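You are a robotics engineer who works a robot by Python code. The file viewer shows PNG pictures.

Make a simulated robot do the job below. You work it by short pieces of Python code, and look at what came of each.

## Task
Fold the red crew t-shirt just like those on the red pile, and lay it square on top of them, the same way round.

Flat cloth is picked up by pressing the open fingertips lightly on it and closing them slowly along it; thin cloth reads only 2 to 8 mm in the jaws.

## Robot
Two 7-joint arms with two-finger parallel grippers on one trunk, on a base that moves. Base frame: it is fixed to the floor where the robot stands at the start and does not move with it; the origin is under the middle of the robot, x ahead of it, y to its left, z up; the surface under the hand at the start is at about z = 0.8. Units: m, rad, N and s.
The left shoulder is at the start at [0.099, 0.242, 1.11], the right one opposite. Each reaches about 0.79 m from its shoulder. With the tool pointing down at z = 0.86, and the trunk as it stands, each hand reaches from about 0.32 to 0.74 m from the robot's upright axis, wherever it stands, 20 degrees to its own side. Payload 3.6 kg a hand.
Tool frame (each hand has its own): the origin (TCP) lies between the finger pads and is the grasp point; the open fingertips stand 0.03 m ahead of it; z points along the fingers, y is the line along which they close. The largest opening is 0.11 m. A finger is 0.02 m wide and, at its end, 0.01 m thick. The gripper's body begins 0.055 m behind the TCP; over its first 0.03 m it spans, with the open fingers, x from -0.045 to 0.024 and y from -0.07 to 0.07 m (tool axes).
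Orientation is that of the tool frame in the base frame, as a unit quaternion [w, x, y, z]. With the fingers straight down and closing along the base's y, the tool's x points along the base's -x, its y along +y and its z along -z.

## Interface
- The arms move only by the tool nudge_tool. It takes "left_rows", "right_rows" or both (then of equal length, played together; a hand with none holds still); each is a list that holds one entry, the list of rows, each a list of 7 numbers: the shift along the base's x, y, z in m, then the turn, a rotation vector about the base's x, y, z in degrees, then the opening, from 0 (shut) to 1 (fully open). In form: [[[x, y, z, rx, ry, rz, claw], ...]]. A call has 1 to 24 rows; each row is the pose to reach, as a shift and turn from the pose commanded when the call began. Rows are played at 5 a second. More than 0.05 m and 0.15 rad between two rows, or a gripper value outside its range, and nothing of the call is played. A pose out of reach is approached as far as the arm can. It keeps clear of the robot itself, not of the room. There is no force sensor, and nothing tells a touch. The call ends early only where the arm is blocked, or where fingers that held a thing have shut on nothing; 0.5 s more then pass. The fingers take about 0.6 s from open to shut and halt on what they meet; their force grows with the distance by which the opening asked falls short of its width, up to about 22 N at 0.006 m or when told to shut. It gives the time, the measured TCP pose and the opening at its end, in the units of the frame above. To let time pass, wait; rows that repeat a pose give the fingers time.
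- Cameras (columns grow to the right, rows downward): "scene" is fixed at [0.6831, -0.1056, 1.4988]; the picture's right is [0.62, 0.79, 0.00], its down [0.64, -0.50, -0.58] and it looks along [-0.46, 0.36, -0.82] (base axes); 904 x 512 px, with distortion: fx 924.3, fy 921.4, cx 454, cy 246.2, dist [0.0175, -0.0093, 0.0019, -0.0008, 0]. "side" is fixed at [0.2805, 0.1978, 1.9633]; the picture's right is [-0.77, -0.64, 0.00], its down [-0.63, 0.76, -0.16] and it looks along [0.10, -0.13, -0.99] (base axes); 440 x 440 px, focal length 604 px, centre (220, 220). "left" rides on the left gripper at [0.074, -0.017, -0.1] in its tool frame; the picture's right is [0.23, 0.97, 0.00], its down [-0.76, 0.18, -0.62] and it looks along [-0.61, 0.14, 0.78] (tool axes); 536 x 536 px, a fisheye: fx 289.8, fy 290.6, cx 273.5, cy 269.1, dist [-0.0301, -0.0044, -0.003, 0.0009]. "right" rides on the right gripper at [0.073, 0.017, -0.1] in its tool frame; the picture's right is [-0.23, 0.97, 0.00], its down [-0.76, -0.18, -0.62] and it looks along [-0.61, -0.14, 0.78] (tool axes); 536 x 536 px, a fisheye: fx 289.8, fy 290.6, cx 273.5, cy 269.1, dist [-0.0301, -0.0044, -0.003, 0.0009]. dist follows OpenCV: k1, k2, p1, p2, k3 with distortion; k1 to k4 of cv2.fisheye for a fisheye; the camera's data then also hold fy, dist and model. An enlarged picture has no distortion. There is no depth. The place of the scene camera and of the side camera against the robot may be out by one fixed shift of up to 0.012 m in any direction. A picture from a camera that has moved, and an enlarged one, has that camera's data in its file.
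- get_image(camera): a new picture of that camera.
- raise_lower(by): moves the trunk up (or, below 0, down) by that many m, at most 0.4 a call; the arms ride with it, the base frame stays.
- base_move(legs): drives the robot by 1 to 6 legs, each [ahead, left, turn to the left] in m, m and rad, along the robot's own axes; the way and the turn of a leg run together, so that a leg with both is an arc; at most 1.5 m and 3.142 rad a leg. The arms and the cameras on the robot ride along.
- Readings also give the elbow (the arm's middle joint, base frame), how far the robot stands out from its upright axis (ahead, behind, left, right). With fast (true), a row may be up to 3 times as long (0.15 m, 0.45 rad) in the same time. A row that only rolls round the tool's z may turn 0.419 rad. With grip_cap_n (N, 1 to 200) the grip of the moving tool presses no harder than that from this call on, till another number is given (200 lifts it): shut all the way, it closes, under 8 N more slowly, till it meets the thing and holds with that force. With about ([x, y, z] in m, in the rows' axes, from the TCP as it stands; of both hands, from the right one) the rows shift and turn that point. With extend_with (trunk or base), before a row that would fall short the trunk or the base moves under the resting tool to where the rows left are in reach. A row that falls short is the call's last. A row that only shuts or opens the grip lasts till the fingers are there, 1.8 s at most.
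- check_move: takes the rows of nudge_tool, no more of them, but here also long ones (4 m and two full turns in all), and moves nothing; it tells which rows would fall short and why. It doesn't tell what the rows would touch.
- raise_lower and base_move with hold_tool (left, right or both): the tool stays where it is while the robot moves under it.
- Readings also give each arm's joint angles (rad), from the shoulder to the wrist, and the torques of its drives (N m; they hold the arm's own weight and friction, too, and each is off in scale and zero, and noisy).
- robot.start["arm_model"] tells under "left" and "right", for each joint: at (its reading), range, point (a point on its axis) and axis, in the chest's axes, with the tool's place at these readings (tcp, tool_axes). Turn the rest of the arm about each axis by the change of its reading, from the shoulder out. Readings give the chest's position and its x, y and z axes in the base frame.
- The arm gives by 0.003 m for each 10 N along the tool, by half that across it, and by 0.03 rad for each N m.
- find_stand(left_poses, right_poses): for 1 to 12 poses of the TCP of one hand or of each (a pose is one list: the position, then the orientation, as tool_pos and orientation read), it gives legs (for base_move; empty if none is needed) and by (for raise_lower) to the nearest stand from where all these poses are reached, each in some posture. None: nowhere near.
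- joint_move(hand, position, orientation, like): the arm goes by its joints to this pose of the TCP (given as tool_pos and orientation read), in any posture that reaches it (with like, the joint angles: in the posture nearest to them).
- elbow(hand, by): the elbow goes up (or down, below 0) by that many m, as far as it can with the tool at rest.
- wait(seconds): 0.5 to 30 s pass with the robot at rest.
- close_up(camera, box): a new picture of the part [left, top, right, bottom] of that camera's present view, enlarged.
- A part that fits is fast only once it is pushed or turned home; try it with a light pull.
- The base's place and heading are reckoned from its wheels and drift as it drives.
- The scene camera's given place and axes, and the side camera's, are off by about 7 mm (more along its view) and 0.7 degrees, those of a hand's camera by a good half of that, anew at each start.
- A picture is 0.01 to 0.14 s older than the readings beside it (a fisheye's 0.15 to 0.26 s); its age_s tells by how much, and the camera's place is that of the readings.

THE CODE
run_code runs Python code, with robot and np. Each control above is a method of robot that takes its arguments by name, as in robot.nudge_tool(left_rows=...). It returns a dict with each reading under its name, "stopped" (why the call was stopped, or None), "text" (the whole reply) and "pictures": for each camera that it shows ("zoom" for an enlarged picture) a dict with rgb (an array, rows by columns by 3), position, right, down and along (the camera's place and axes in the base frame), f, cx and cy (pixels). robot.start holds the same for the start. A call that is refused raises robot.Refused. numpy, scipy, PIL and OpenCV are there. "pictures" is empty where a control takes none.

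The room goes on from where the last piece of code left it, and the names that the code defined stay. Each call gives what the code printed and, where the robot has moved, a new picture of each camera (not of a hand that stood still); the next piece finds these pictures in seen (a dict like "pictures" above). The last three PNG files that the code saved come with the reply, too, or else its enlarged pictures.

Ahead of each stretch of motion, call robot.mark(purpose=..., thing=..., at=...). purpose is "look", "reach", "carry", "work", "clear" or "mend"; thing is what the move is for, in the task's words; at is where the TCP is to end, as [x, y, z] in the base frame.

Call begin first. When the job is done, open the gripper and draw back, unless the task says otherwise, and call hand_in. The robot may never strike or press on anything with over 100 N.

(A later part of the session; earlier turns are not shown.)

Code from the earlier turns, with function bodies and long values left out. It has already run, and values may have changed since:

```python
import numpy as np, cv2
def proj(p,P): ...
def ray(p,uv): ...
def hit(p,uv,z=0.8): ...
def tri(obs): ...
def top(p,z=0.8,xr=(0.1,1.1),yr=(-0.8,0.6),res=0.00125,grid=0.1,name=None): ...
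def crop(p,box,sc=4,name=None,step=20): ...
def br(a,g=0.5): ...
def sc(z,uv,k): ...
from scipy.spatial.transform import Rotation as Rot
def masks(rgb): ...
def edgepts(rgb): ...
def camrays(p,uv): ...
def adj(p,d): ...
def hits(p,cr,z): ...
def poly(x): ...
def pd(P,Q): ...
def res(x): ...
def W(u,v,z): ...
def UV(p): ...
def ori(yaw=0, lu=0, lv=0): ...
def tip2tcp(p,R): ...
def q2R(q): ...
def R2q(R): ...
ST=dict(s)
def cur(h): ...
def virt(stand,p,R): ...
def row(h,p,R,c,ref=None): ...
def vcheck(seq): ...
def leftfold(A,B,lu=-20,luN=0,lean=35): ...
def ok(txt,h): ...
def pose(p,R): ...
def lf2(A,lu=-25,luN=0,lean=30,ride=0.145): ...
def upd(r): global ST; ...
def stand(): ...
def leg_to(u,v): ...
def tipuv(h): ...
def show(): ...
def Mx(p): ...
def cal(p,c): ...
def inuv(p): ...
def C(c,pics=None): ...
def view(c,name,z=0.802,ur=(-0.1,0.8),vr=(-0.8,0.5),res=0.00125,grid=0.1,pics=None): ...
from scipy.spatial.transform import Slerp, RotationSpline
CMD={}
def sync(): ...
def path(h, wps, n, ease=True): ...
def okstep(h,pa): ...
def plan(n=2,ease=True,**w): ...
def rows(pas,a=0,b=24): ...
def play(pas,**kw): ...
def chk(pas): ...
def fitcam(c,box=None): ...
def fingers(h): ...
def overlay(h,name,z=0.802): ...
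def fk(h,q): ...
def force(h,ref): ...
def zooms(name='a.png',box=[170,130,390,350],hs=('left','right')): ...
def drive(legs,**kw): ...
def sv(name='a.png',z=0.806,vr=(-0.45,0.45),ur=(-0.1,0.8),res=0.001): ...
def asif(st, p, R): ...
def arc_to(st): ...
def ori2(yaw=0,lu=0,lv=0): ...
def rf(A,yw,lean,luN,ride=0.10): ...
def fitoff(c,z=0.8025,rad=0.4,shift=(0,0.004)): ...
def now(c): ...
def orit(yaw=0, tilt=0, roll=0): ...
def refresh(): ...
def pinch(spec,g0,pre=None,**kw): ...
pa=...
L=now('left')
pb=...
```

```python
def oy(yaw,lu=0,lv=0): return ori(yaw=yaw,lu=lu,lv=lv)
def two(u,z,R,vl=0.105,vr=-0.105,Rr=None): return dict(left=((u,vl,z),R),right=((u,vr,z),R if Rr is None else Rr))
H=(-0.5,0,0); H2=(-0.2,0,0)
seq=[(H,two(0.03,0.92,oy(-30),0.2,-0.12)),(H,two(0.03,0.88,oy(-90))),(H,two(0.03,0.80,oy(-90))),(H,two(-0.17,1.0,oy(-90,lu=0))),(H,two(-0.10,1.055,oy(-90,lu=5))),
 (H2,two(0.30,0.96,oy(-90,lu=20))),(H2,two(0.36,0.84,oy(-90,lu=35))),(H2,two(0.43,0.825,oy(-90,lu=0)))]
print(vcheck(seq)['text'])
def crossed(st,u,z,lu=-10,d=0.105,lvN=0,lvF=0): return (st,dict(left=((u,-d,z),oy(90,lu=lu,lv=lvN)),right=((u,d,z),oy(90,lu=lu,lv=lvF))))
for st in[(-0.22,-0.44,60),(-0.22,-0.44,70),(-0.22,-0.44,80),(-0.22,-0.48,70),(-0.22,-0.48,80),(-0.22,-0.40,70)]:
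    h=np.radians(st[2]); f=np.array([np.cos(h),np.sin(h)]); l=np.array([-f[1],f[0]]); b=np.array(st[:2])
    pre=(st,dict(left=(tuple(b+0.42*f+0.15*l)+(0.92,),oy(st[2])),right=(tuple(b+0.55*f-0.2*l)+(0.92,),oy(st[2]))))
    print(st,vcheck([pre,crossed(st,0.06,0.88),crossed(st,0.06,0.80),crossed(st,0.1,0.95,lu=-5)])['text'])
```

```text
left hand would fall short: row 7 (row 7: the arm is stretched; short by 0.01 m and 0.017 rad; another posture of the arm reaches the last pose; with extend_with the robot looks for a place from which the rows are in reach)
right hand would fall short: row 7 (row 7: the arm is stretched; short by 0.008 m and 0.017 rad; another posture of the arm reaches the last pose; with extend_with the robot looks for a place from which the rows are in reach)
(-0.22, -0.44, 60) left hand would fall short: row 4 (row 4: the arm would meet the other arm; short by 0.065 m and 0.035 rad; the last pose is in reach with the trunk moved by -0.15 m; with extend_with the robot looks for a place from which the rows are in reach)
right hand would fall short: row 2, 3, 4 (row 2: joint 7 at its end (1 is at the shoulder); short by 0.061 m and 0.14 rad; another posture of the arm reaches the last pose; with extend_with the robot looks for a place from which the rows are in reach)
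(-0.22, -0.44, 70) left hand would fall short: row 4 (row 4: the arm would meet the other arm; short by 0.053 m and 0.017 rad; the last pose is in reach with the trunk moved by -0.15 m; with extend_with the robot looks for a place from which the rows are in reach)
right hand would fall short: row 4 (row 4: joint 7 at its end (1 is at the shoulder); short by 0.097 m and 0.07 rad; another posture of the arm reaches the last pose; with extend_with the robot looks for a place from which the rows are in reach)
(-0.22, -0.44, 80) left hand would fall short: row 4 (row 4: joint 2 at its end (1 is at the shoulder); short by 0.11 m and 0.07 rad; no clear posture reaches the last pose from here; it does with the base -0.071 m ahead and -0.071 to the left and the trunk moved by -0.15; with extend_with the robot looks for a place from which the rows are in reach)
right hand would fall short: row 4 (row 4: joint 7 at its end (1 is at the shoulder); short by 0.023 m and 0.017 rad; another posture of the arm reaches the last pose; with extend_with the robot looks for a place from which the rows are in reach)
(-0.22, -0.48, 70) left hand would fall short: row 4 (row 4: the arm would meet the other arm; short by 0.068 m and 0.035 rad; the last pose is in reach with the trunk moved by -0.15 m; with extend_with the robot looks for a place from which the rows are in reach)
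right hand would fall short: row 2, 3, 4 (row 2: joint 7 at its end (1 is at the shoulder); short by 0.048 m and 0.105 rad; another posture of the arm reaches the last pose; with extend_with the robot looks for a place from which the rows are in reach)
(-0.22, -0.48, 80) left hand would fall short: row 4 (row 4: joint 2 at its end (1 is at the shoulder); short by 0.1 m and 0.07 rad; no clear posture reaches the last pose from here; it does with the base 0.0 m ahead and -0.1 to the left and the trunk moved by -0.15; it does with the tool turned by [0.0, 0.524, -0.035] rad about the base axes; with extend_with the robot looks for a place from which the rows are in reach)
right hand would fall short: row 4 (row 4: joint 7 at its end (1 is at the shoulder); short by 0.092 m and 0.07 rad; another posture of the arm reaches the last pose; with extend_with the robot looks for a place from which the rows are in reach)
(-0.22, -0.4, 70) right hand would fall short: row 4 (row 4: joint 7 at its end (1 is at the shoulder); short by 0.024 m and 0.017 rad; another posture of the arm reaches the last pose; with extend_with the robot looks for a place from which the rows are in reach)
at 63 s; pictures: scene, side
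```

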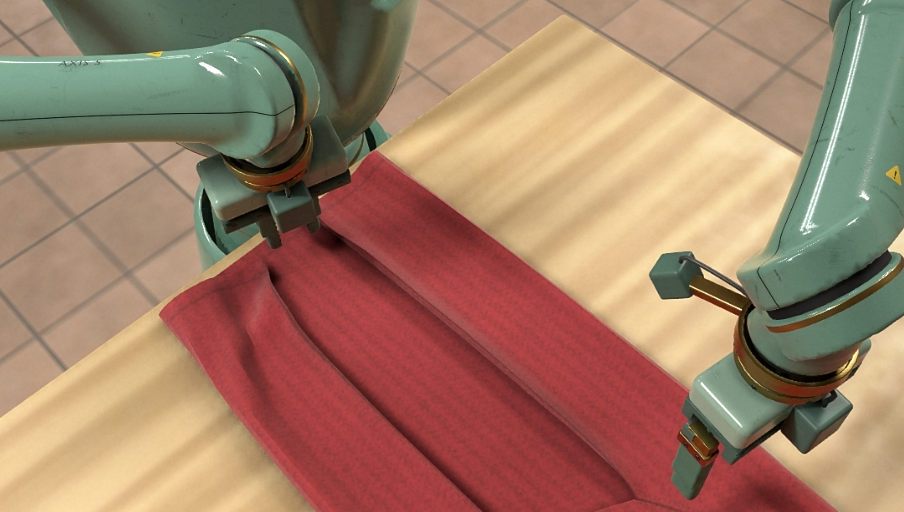

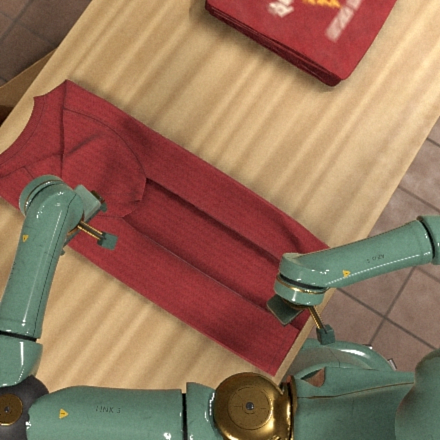

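```python
H=(-0.495,0.0,0)
pl,Rl=asif(H,(0.03,0.10,0.90),oy(-90)); pr,Rr=asif(H,(0.03,-0.10,0.90),oy(-90)); print(pl,pr)
def mid(h,R,t): return Slerp([0,1],Rot.concatenate([CMD[h][1],R]))(t)
pa=plan(n=14,left=[(0.4,(0.33,0.0,0.93),mid('left',Rl,0.4),0.07),(1,pl,Rl,0.036)],right=[(0.4,(-0.01,-0.16,0.90),mid('right',Rr,0.4),0.03),(1,pr,Rr,0.036)])
robot.mark(purpose='reach',thing='hem corners of the red t-shirt',at=[float(a) for a in W(0.03,0.1,0.83)])
if chk(pa):
    r=play(pa); show()
    if not r['stopped']:
        r=drive([arc_to(H)]); show(); sv()
```

```text
(np.float64(0.11376924974971733), np.float64(-0.24822161491164887), np.float64(0.8999999999999999)) (np.float64(-0.06191769695314782), np.float64(-0.3437940835321915), np.float64(0.8999999999999999))
23 rows: every row is in reach
stand [ -0.225   0.165 -61.454] t 67.9 chest [-0.0491, 0.1469, 1.1137]
left tip [ 0.1133 -0.2483  0.9003] open 0.0355 q [1.504, 0.393, -1.14, 1.639, 2.246, -2.429, 0.501] tau [15.24, 1.0, 7.01, 1.29, -0.02, 0.17, -0.03]
right tip [-0.0624 -0.3442  0.8998] open 0.0352 q [1.653, 0.457, -1.347, 1.651, -2.44, 2.166, -1.155] tau [14.2, 0.56, 6.0, 0.88, -0.05, -0.1, 0.07]
stand [-0.492  0.002  0.368] t 71.2 chest [-0.2637, 0.0221, 1.1134]
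left tip [0.0334 0.099  0.8996] open 0.0355 q [1.503, 0.393, -1.138, 1.637, 2.244, -2.429, 0.499] tau [15.94, 0.3, 6.74, 0.92, 0.08, 0.09, -0.09]
right tip [ 0.0338 -0.1008  0.9001] open 0.0352 q [1.653, 0.456, -1.347, 1.651, -2.44, 2.166, -1.155] tau [14.52, 0.09, 6.16, 0.37, -0.01, -0.04, 0.06]
at 71 s; pictures: scene, right, left, side, a.png
```

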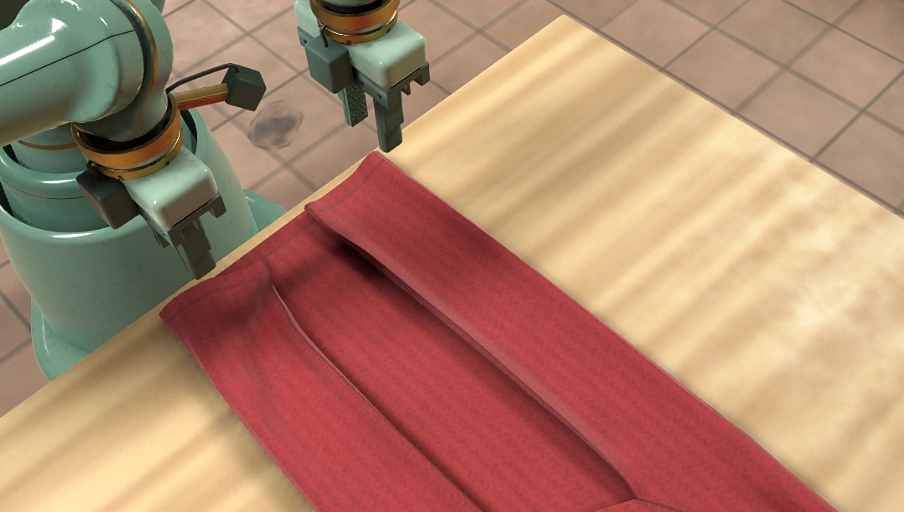

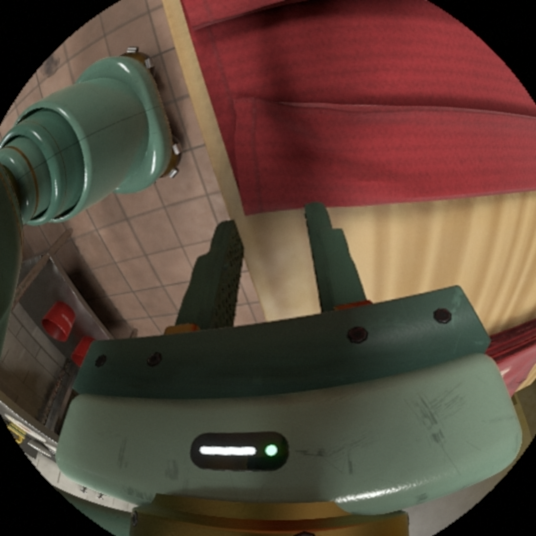

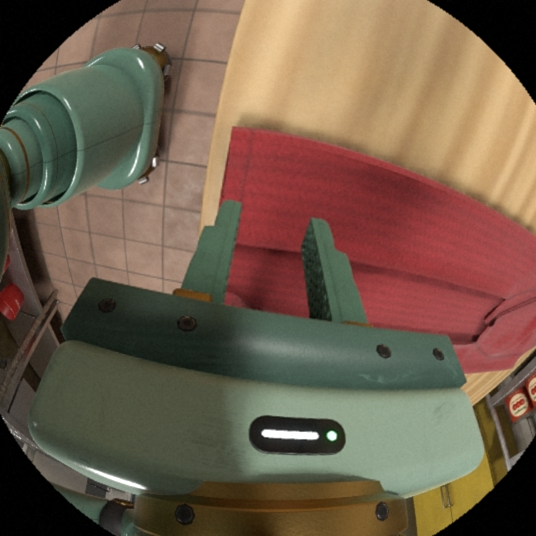

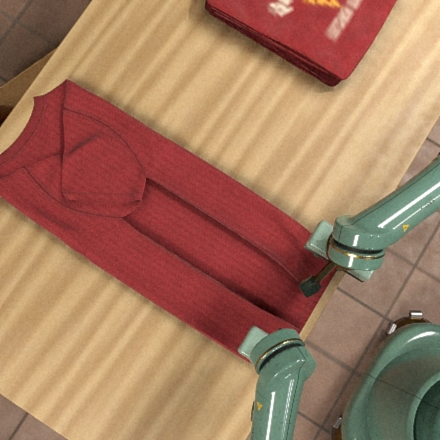

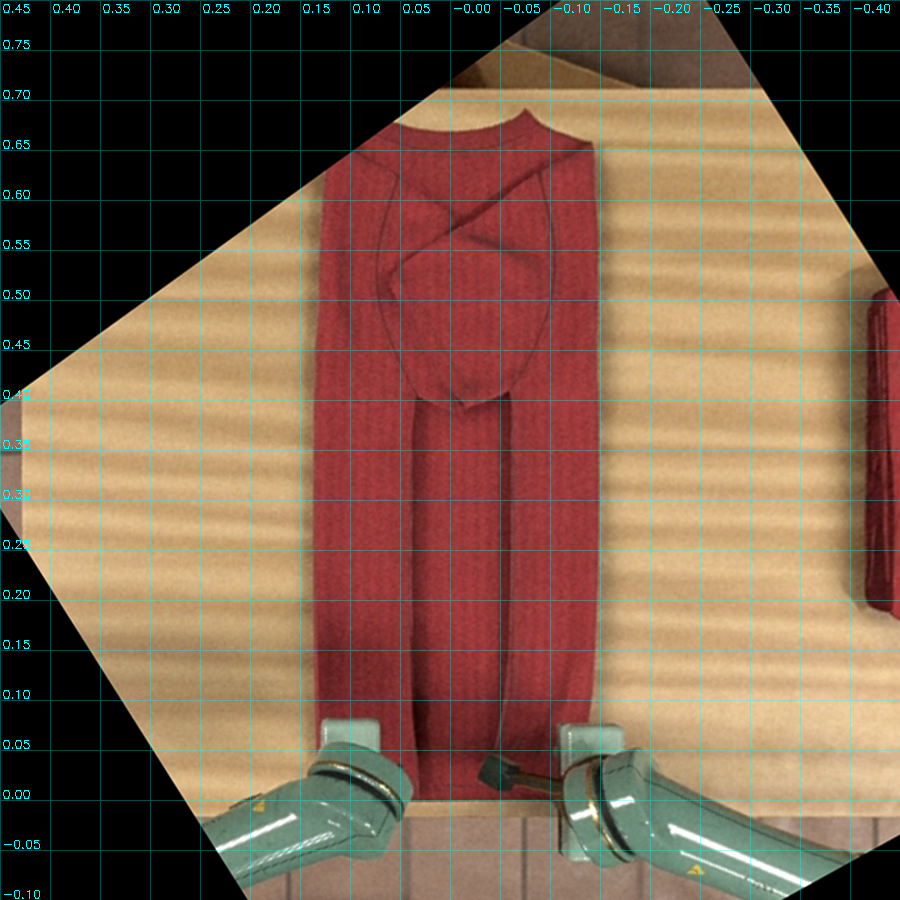

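```python
L=now('left');R_=now('right');S=now('scene')
print('L corner',tri([(L,(233,127)),(S,(375,150))]),hit(L,(233,127),0.811).round(4),hit(S,(375,150),0.811).round(4))
print('R corner',tri([(R_,(245,214)),(S,(159,314))]),hit(R_,(245,214),0.811).round(4),hit(S,(159,314),0.811).round(4))
print('R flap corner',hit(R_,(234,96),0.808).round(4),'hem mid',hit(R_,(205,80),0.804).round(4),hit(L,(219,210),0.804).round(4))
top(L,z=0.808,xr=(-0.05,0.15),yr=(-0.17,0.17),res=0.0005,grid=0.05,name='a.png');top(R_,z=0.808,xr=(-0.05,0.15),yr=(-0.17,0.17),res=0.0005,grid=0.05,name='b.png');top(S,z=0.808,xr=(-0.05,0.15),yr=(-0.17,0.17),res=0.0005,grid=0.05,name='c.png')
```

```text
L corner (array([-1.47780368e-04,  1.26105711e-01,  8.19364584e-01]), [np.float64(0.002776447931534889), np.float64(0.00277644793153493)]) [-0.0031  0.1225  0.811 ] [-0.0037  0.1321  0.811 ]
R corner (array([ 0.00295552, -0.1313906 ,  0.8119398 ]), [np.float64(0.001050158185264506), np.float64(0.0010501581852645557)]) [ 0.0019 -0.1326  0.811 ] [ 0.0034 -0.1307  0.811 ]
R flap corner [ 0.0191 -0.0342  0.808 ] hem mid [ 6.00e-04 -1.49e-02  8.04e-01] [-0.0026  0.0456  0.804 ]
at 71 s; pictures: a.png, b.png, c.png
```

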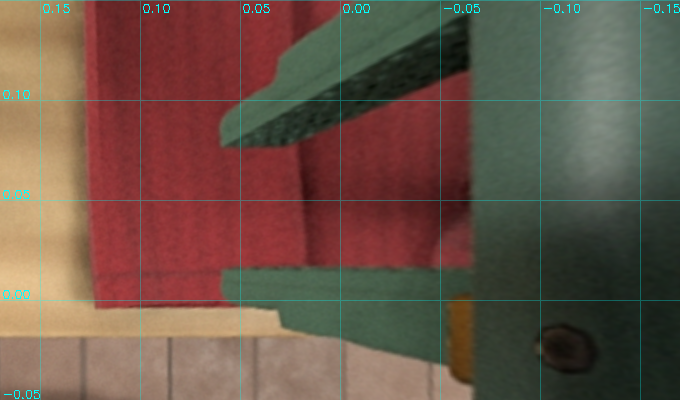

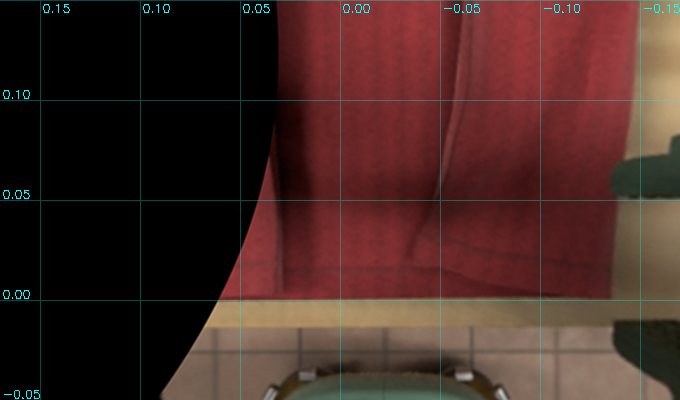

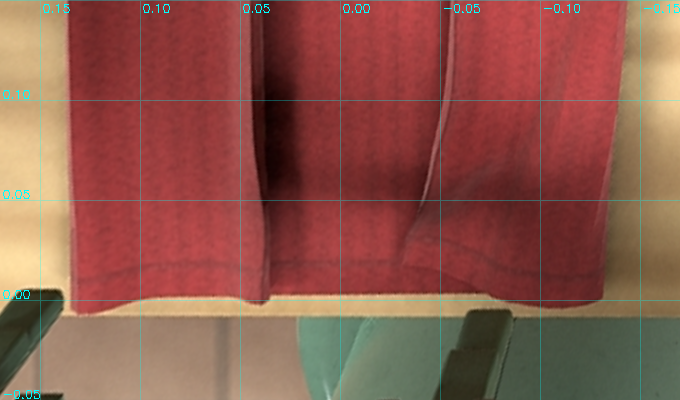

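```python
REF=dict(ST)
pa=plan(n=6,left=[(0.6,(0.028,0.091,0.83),oy(-90),0.036),(1,(0.028,0.091,0.806),oy(-90),0.036)],right=[(0.6,(0.034,-0.094,0.83),oy(-90),0.036),(1,(0.034,-0.094,0.804),oy(-90),0.036)])
def press():
    return {h:round(float(tipuv(h)[2]-(CMD[h][0]+0.03*CMD[h][1].apply([0,0,1]))[2]),4) for h in('left','right')}
if chk(pa):
    r=play(pa); show(); print([force(h,REF) for h in('left','right')],press()); zooms()
```

```text
6 rows: every row is in reach
stand [-0.492  0.002  0.368] t 72.7 chest [-0.2646, 0.022, 1.1136]
left tip [0.0277 0.0906 0.8095] open 0.0357 q [1.251, 0.346, -1.08, 1.614, 1.922, -2.337, 0.36] tau [12.06, 0.41, 4.0, 1.19, -0.15, 0.11, -0.03]
right tip [ 0.034  -0.0942  0.8057] open 0.0352 q [1.468, 0.431, -1.389, 1.602, -2.515, 1.976, -1.075] tau [13.26, -0.21, 4.74, 1.26, 0.03, 0.01, 0.02]
[array([-0.9,  0.8,  8.4]), array([ 0.5, -0.7,  3. ])] {'left': 0.0035, 'right': 0.0017}
at 73 s; pictures: scene, right, left, side, a.png
```

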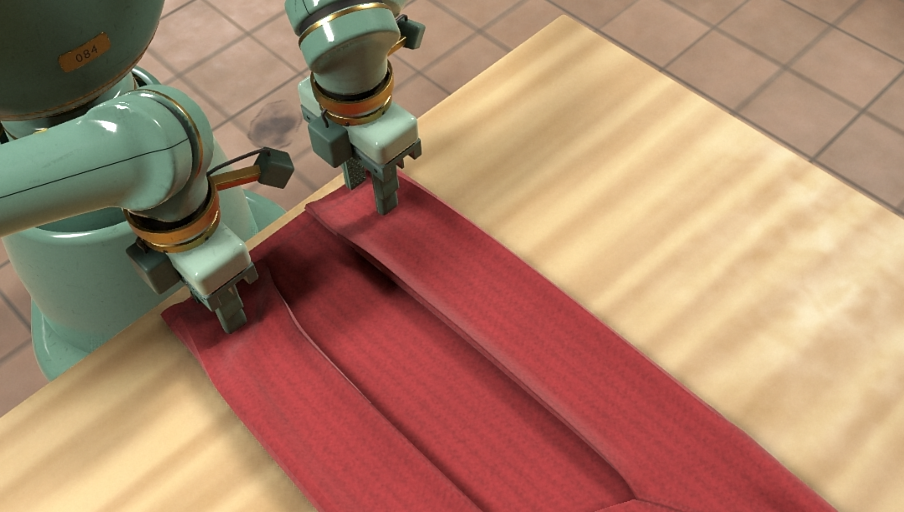

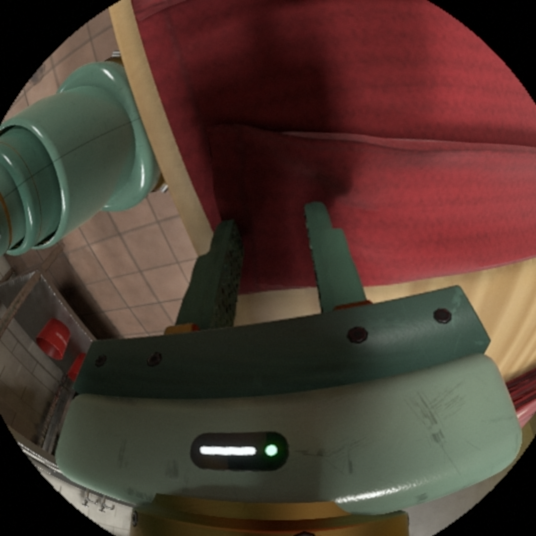

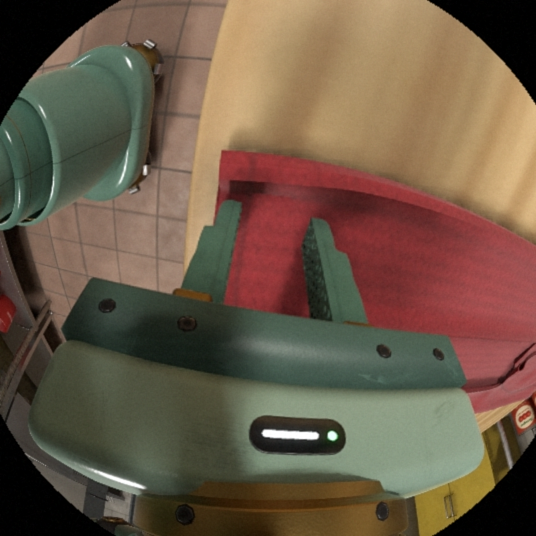

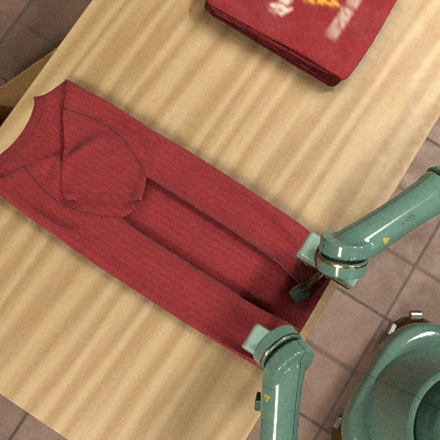

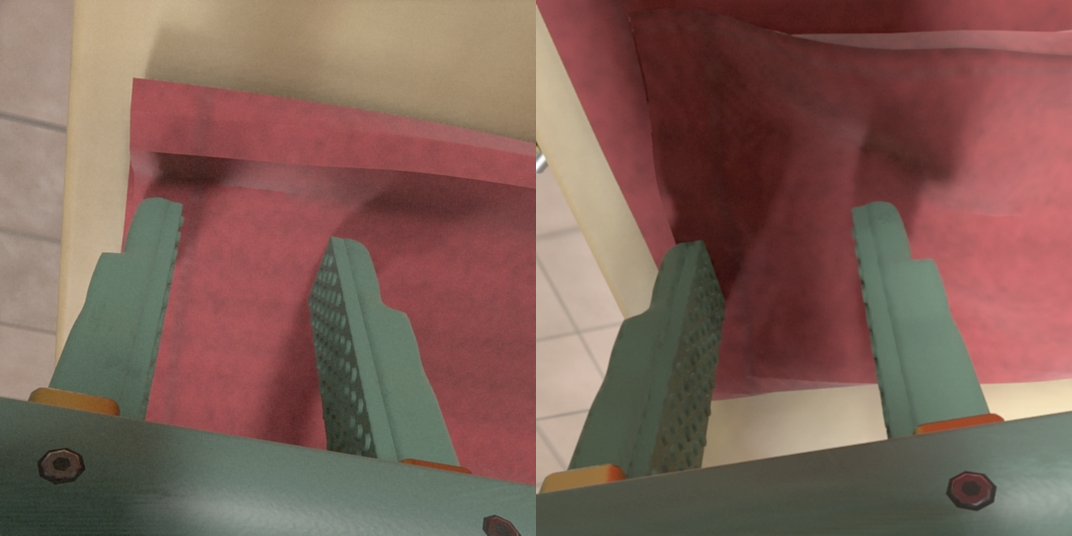

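```python
r=pinch({'left':(0.012,0,0),'right':(0.012,0,0)},0.036,pre={'left':0.0005,'right':-0.0012}); show(); print([force(h,REF) for h in('left','right')],press()); zooms()
```

```text
stand [-0.492  0.002  0.368] t 75.0 chest [-0.2647, 0.0221, 1.1134]
left tip [0.0389 0.0903 0.8097] open 0.0043 q [1.257, 0.326, -1.065, 1.564, 1.899, -2.328, 0.314] tau [12.6, 1.06, 4.99, 1.04, -0.27, 0.02, -0.13]
right tip [ 0.0446 -0.0943  0.8055] open 0.0036 q [1.478, 0.414, -1.391, 1.543, -2.499, 1.965, -1.107] tau [12.47, 0.66, 4.23, 0.33, -0.43, -0.31, 0.03]
[array([-1.3,  0.2,  6.7]), array([-1.6, -0. ,  6. ])] {'left': 0.0032, 'right': 0.0027}
at 75 s; pictures: scene, right, left, side, a.png
```

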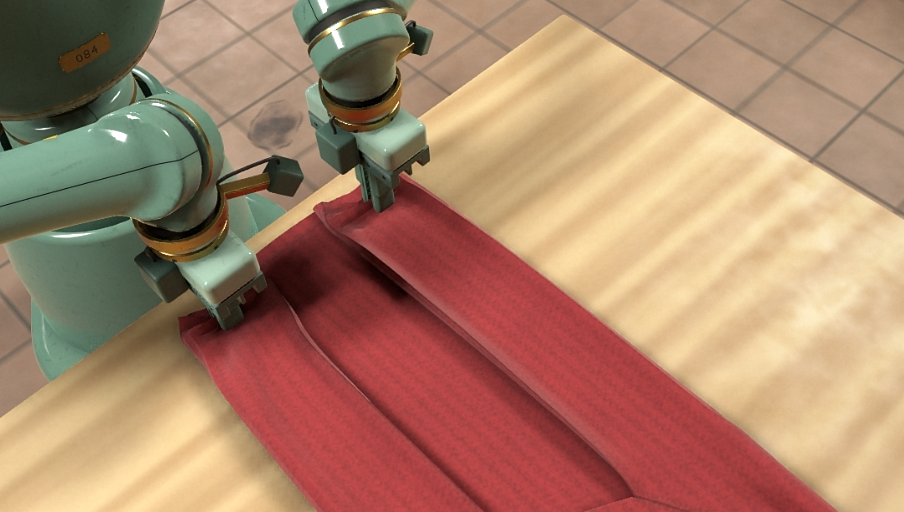

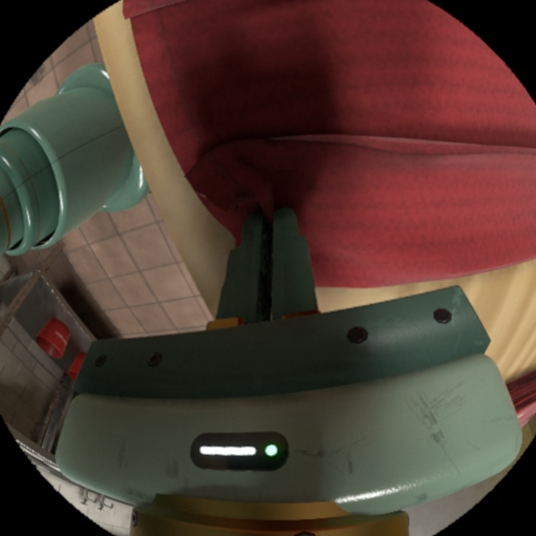

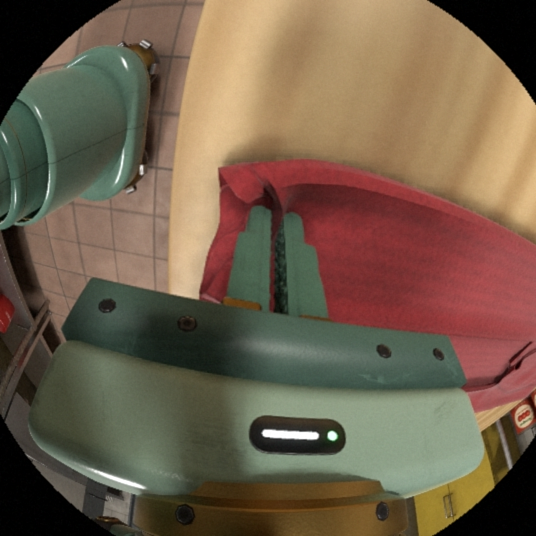

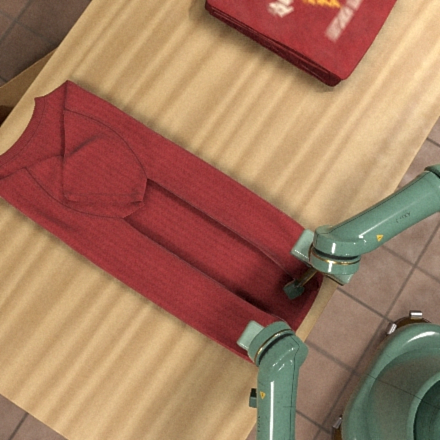

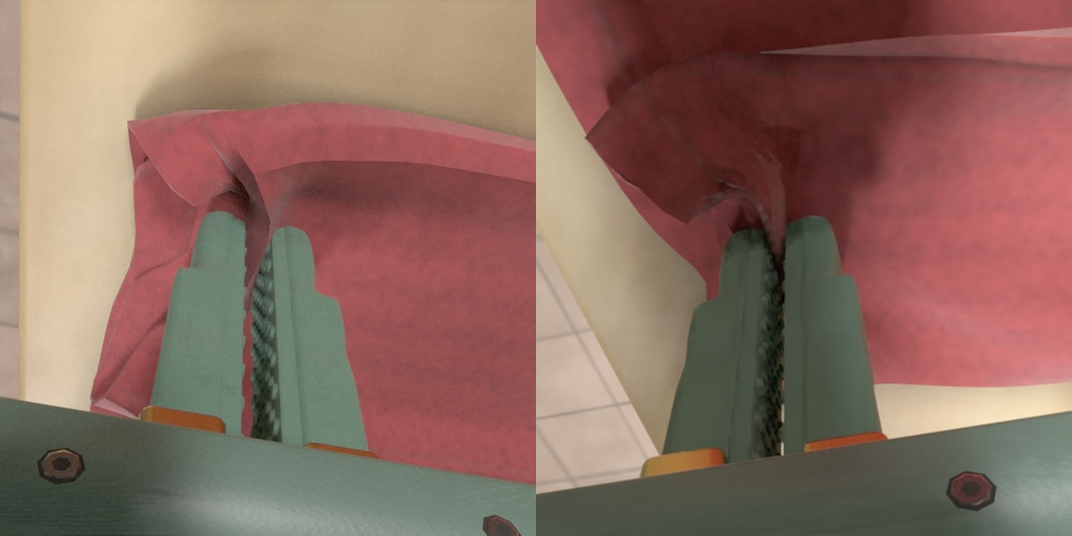

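```python
robot.mark(purpose='work',thing='hem of the red t-shirt, folded up to the collar',at=[float(a) for a in W(0.32,0.09,0.86)])
pa=plan(n=7,left=[(0.4,(0.036,0.091,0.85),oy(-90,lu=-4),0),(1,(0.0,0.093,0.92),oy(-90,lu=-12),0)],right=[(0.4,(0.042,-0.095,0.846),oy(-90,lu=-4),0),(1,(0.005,-0.097,0.916),oy(-90,lu=-12),0)])
if chk(pa):
    r=play(pa); show(); zooms(box=[120,60,440,380])
```

```text
7 rows: every row is in reach
stand [-0.492  0.002  0.368] t 76.9 chest [-0.2636, 0.0222, 1.1142]
left tip [-6.000e-04  9.310e-02  9.199e-01] open 0.0042 q [1.518, 0.464, -1.169, 1.969, 2.135, -2.398, 0.698] tau [13.74, 0.81, 6.93, 0.17, -0.14, -0.03, -0.14]
right tip [ 0.0048 -0.0971  0.9156] open 0.0034 q [1.684, 0.534, -1.374, 1.965, -2.529, 2.101, -0.894] tau [12.79, -0.1, 5.94, -0.4, -0.15, -0.17, 0.03]
at 77 s; pictures: scene, right, left, side, a.png
```

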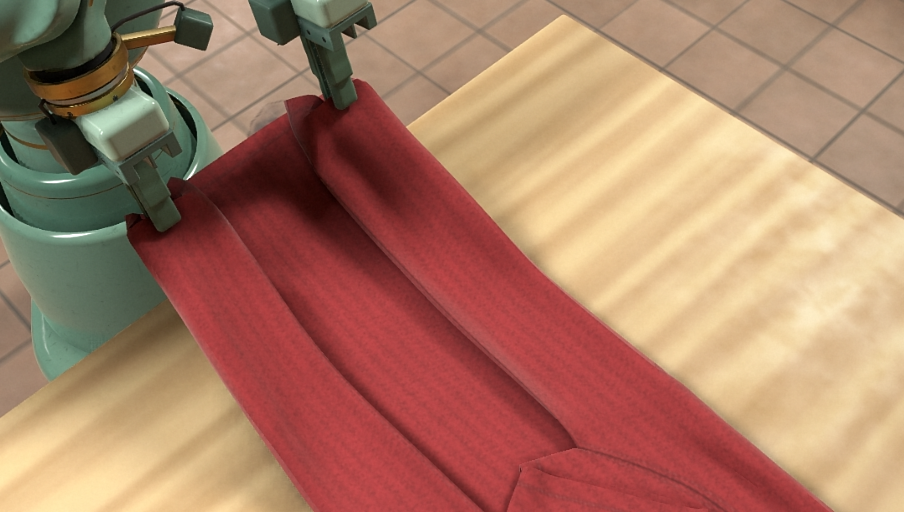

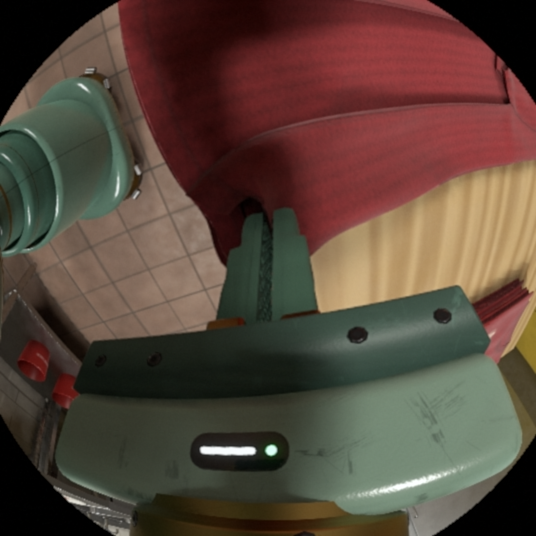

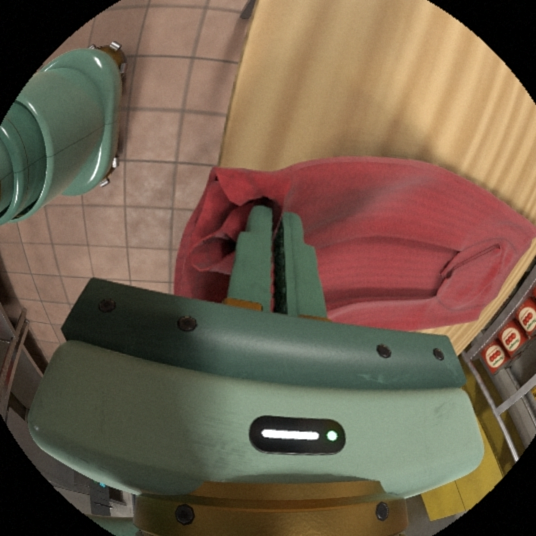

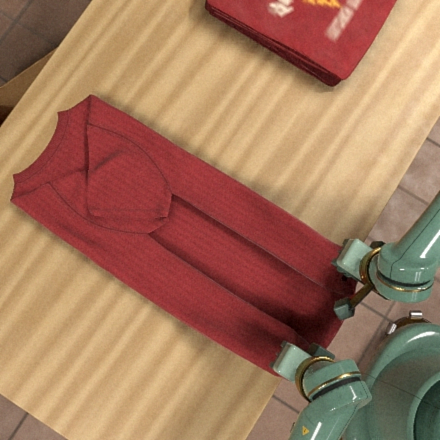

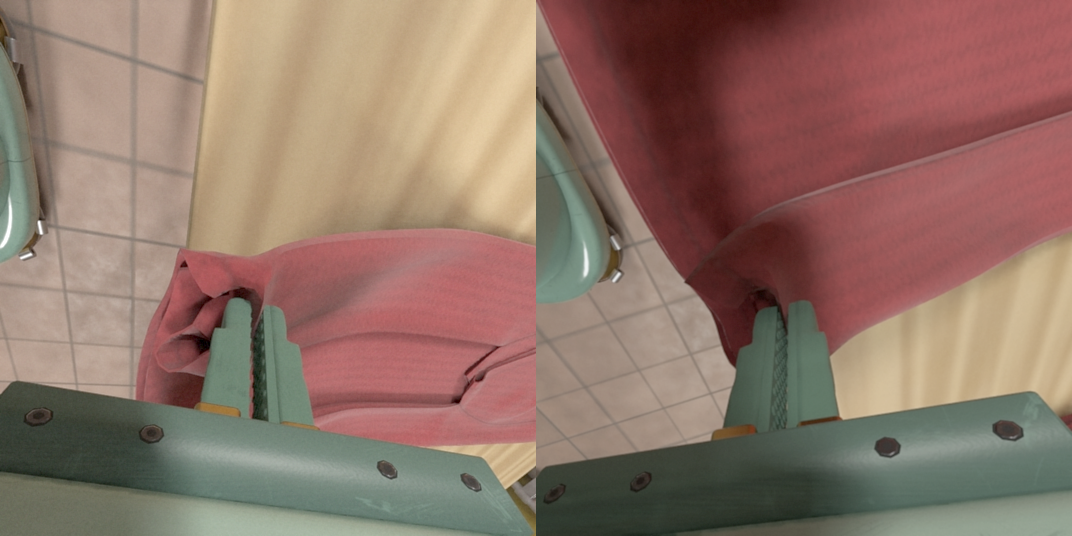

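```python
def hem(u,z,lu,g=0): return dict(left=(( u-0.003,0.093,z+0.002),oy(-90,lu=lu),g),right=((u+0.003,-0.097,z-0.002),oy(-90,lu=lu),g))
def plan2(wps,n=6,ease=True):
    return plan(n=n,ease=ease,**{h:[(t,)+w[h] for t,w in wps] for h in('left','right')})
pa=plan2([(1,hem(-0.16,1.02,0))],n=9)
if chk(pa):
    r=play(pa); show(); sv(z=0.804,ur=(-0.25,0.65))
```

```text
9 rows: every row is in reach
stand [-0.492  0.002  0.368] t 79.8 chest [-0.2638, 0.0221, 1.114]
left tip [-0.1634  0.0935  1.0218] open 0.0042 q [1.974, 0.506, -1.234, 2.274, 2.768, -2.229, 1.054] tau [10.84, 1.01, 6.24, -3.29, 0.07, 0.04, -0.13]
right tip [-0.157  -0.0978  1.0181] open 0.0036 q [1.824, 0.482, -1.1, 2.278, -2.183, 2.468, -0.658] tau [10.28, 0.24, 4.24, -2.04, -0.04, -0.06, 0.02]
at 80 s; pictures: scene, right, left, side, a.png
```

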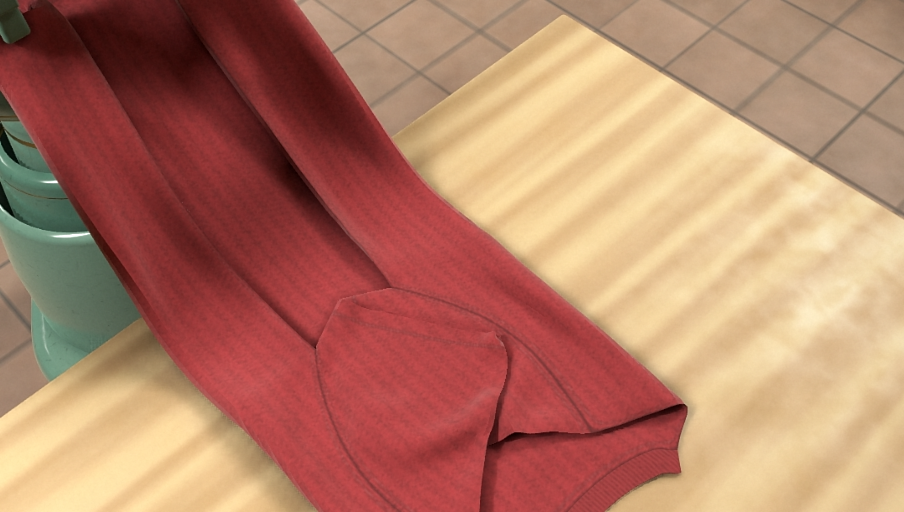

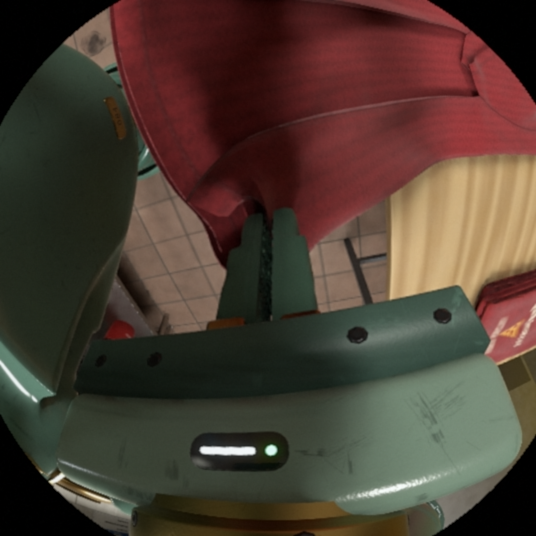

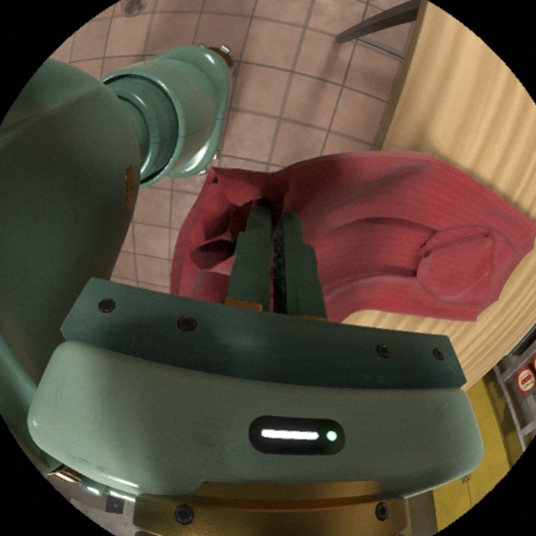

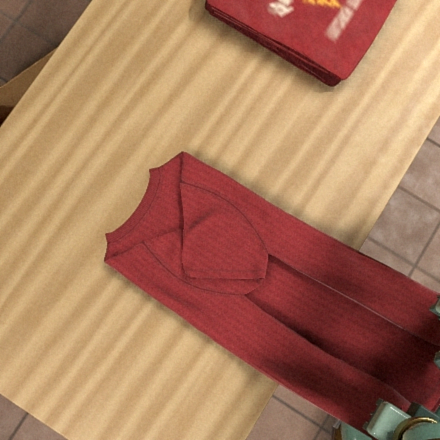

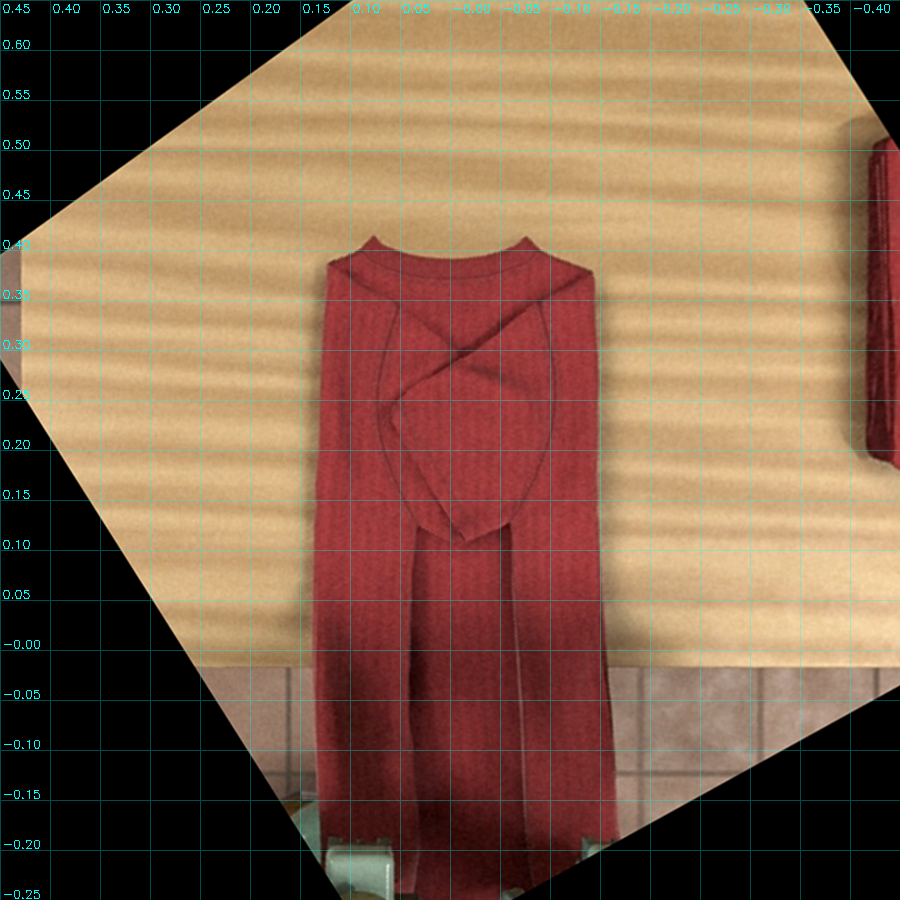

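```python
pa=plan2([(1,hem(-0.09,1.058,5))],n=5)
if chk(pa):
    r=play(pa)
    st=stand(); r=drive([leg_to(st[0]+0.29,st[1]-0.006)]); show(); sv(z=0.804,ur=(-0.25,0.65))
```

```text
5 rows: every row is in reach
stand [-0.209 -0.004  0.54 ] t 87.0 chest [0.0235, 0.0511, 1.113]
left tip [0.1949 0.0888 1.0593] open 0.0042 q [2.124, 0.508, -1.388, 1.922, 2.857, -2.238, 0.726] tau [13.32, 0.38, 6.55, -3.09, 0.25, 0.09, -0.09]
right tip [ 0.2015 -0.1018  1.0556] open 0.0036 q [1.974, 0.492, -1.223, 1.92, -2.131, 2.473, -0.984] tau [12.05, 0.39, 5.47, -1.84, 0.08, 0.08, 0.0]
at 87 s; pictures: scene, right, left, side, a.png
```

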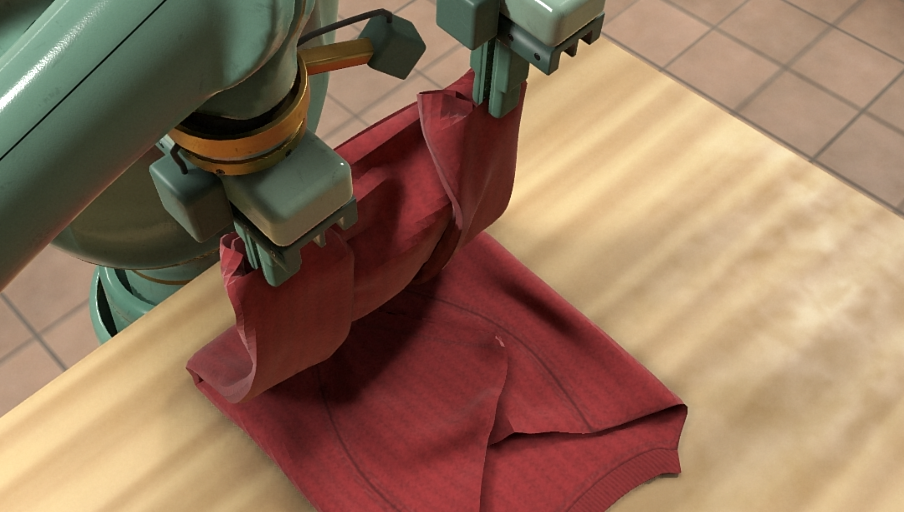

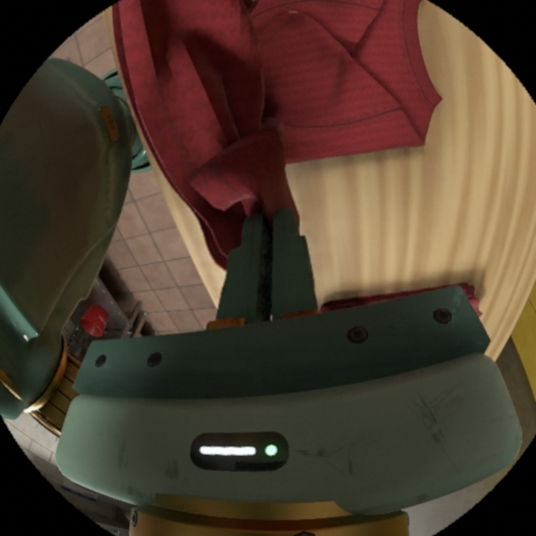

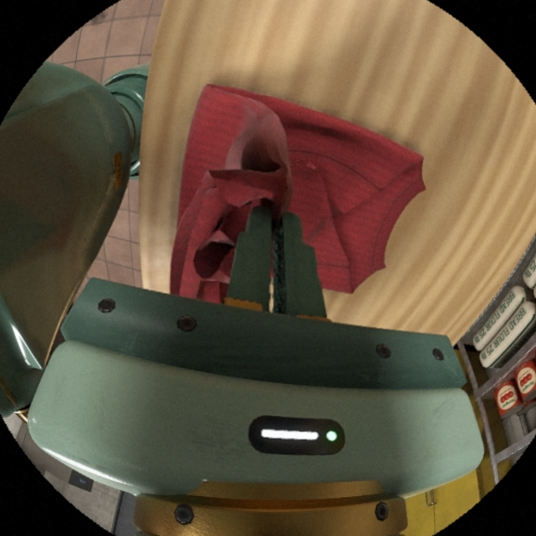

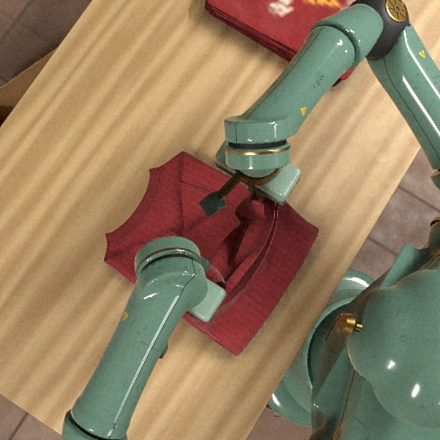

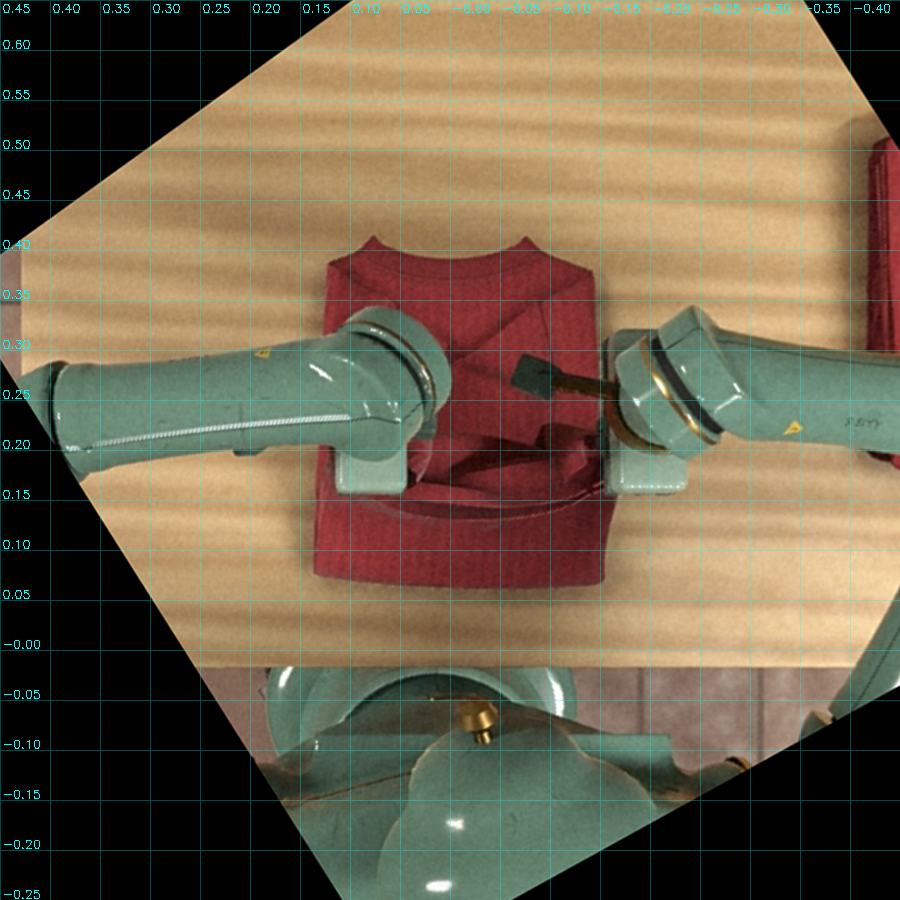

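```python
def hem(u,z,lu,g=0,dv=-0.006,sp=0): return dict(left=(( u-0.003,0.093+dv+sp,z+0.002),oy(-90,lu=lu),g),right=((u+0.003,-0.097+dv-sp,z-0.002),oy(-90,lu=lu),g))
for ln in(38,32,26):
    pa=plan2([(0.5,hem(0.285,0.965,20)),(1,hem(0.338,0.845,ln))],n=10)
    if chk(pa):
        r=play(pa); show(); sv(z=0.815,ur=(-0.1,0.55),vr=(-0.3,0.3),res=0.0007); zooms('b.png',box=[120,60,440,380]); break
```

```text
10 rows: left hand would fall short: row 7, 8, 9, 10 (row 7: joint 5 at its end (1 is at the shoulder); short by 0.01 m and 0.035 rad; another posture of the arm reaches the last pose; with extend_with the robot looks for a place from which the rows are in reach)
10 rows: every row is in reach
stand [-0.209 -0.005  0.54 ] t 90.5 chest [0.0229, 0.0515, 1.1127]
left tip [0.334  0.0869 0.8472] open 0.004 q [1.632, 0.073, -1.482, 0.714, 2.752, -2.525, 0.117] tau [18.18, 0.66, 4.75, 0.33, 0.27, 0.21, -0.03]
right tip [ 0.3406 -0.1025  0.8429] open 0.0034 q [1.712, 0.082, -1.738, 0.684, -2.044, 2.356, -1.822] tau [17.55, 0.46, 3.35, -0.69, 0.18, 0.36, 0.05]
at 91 s; pictures: scene, right, left, side, a.png, b.png
```

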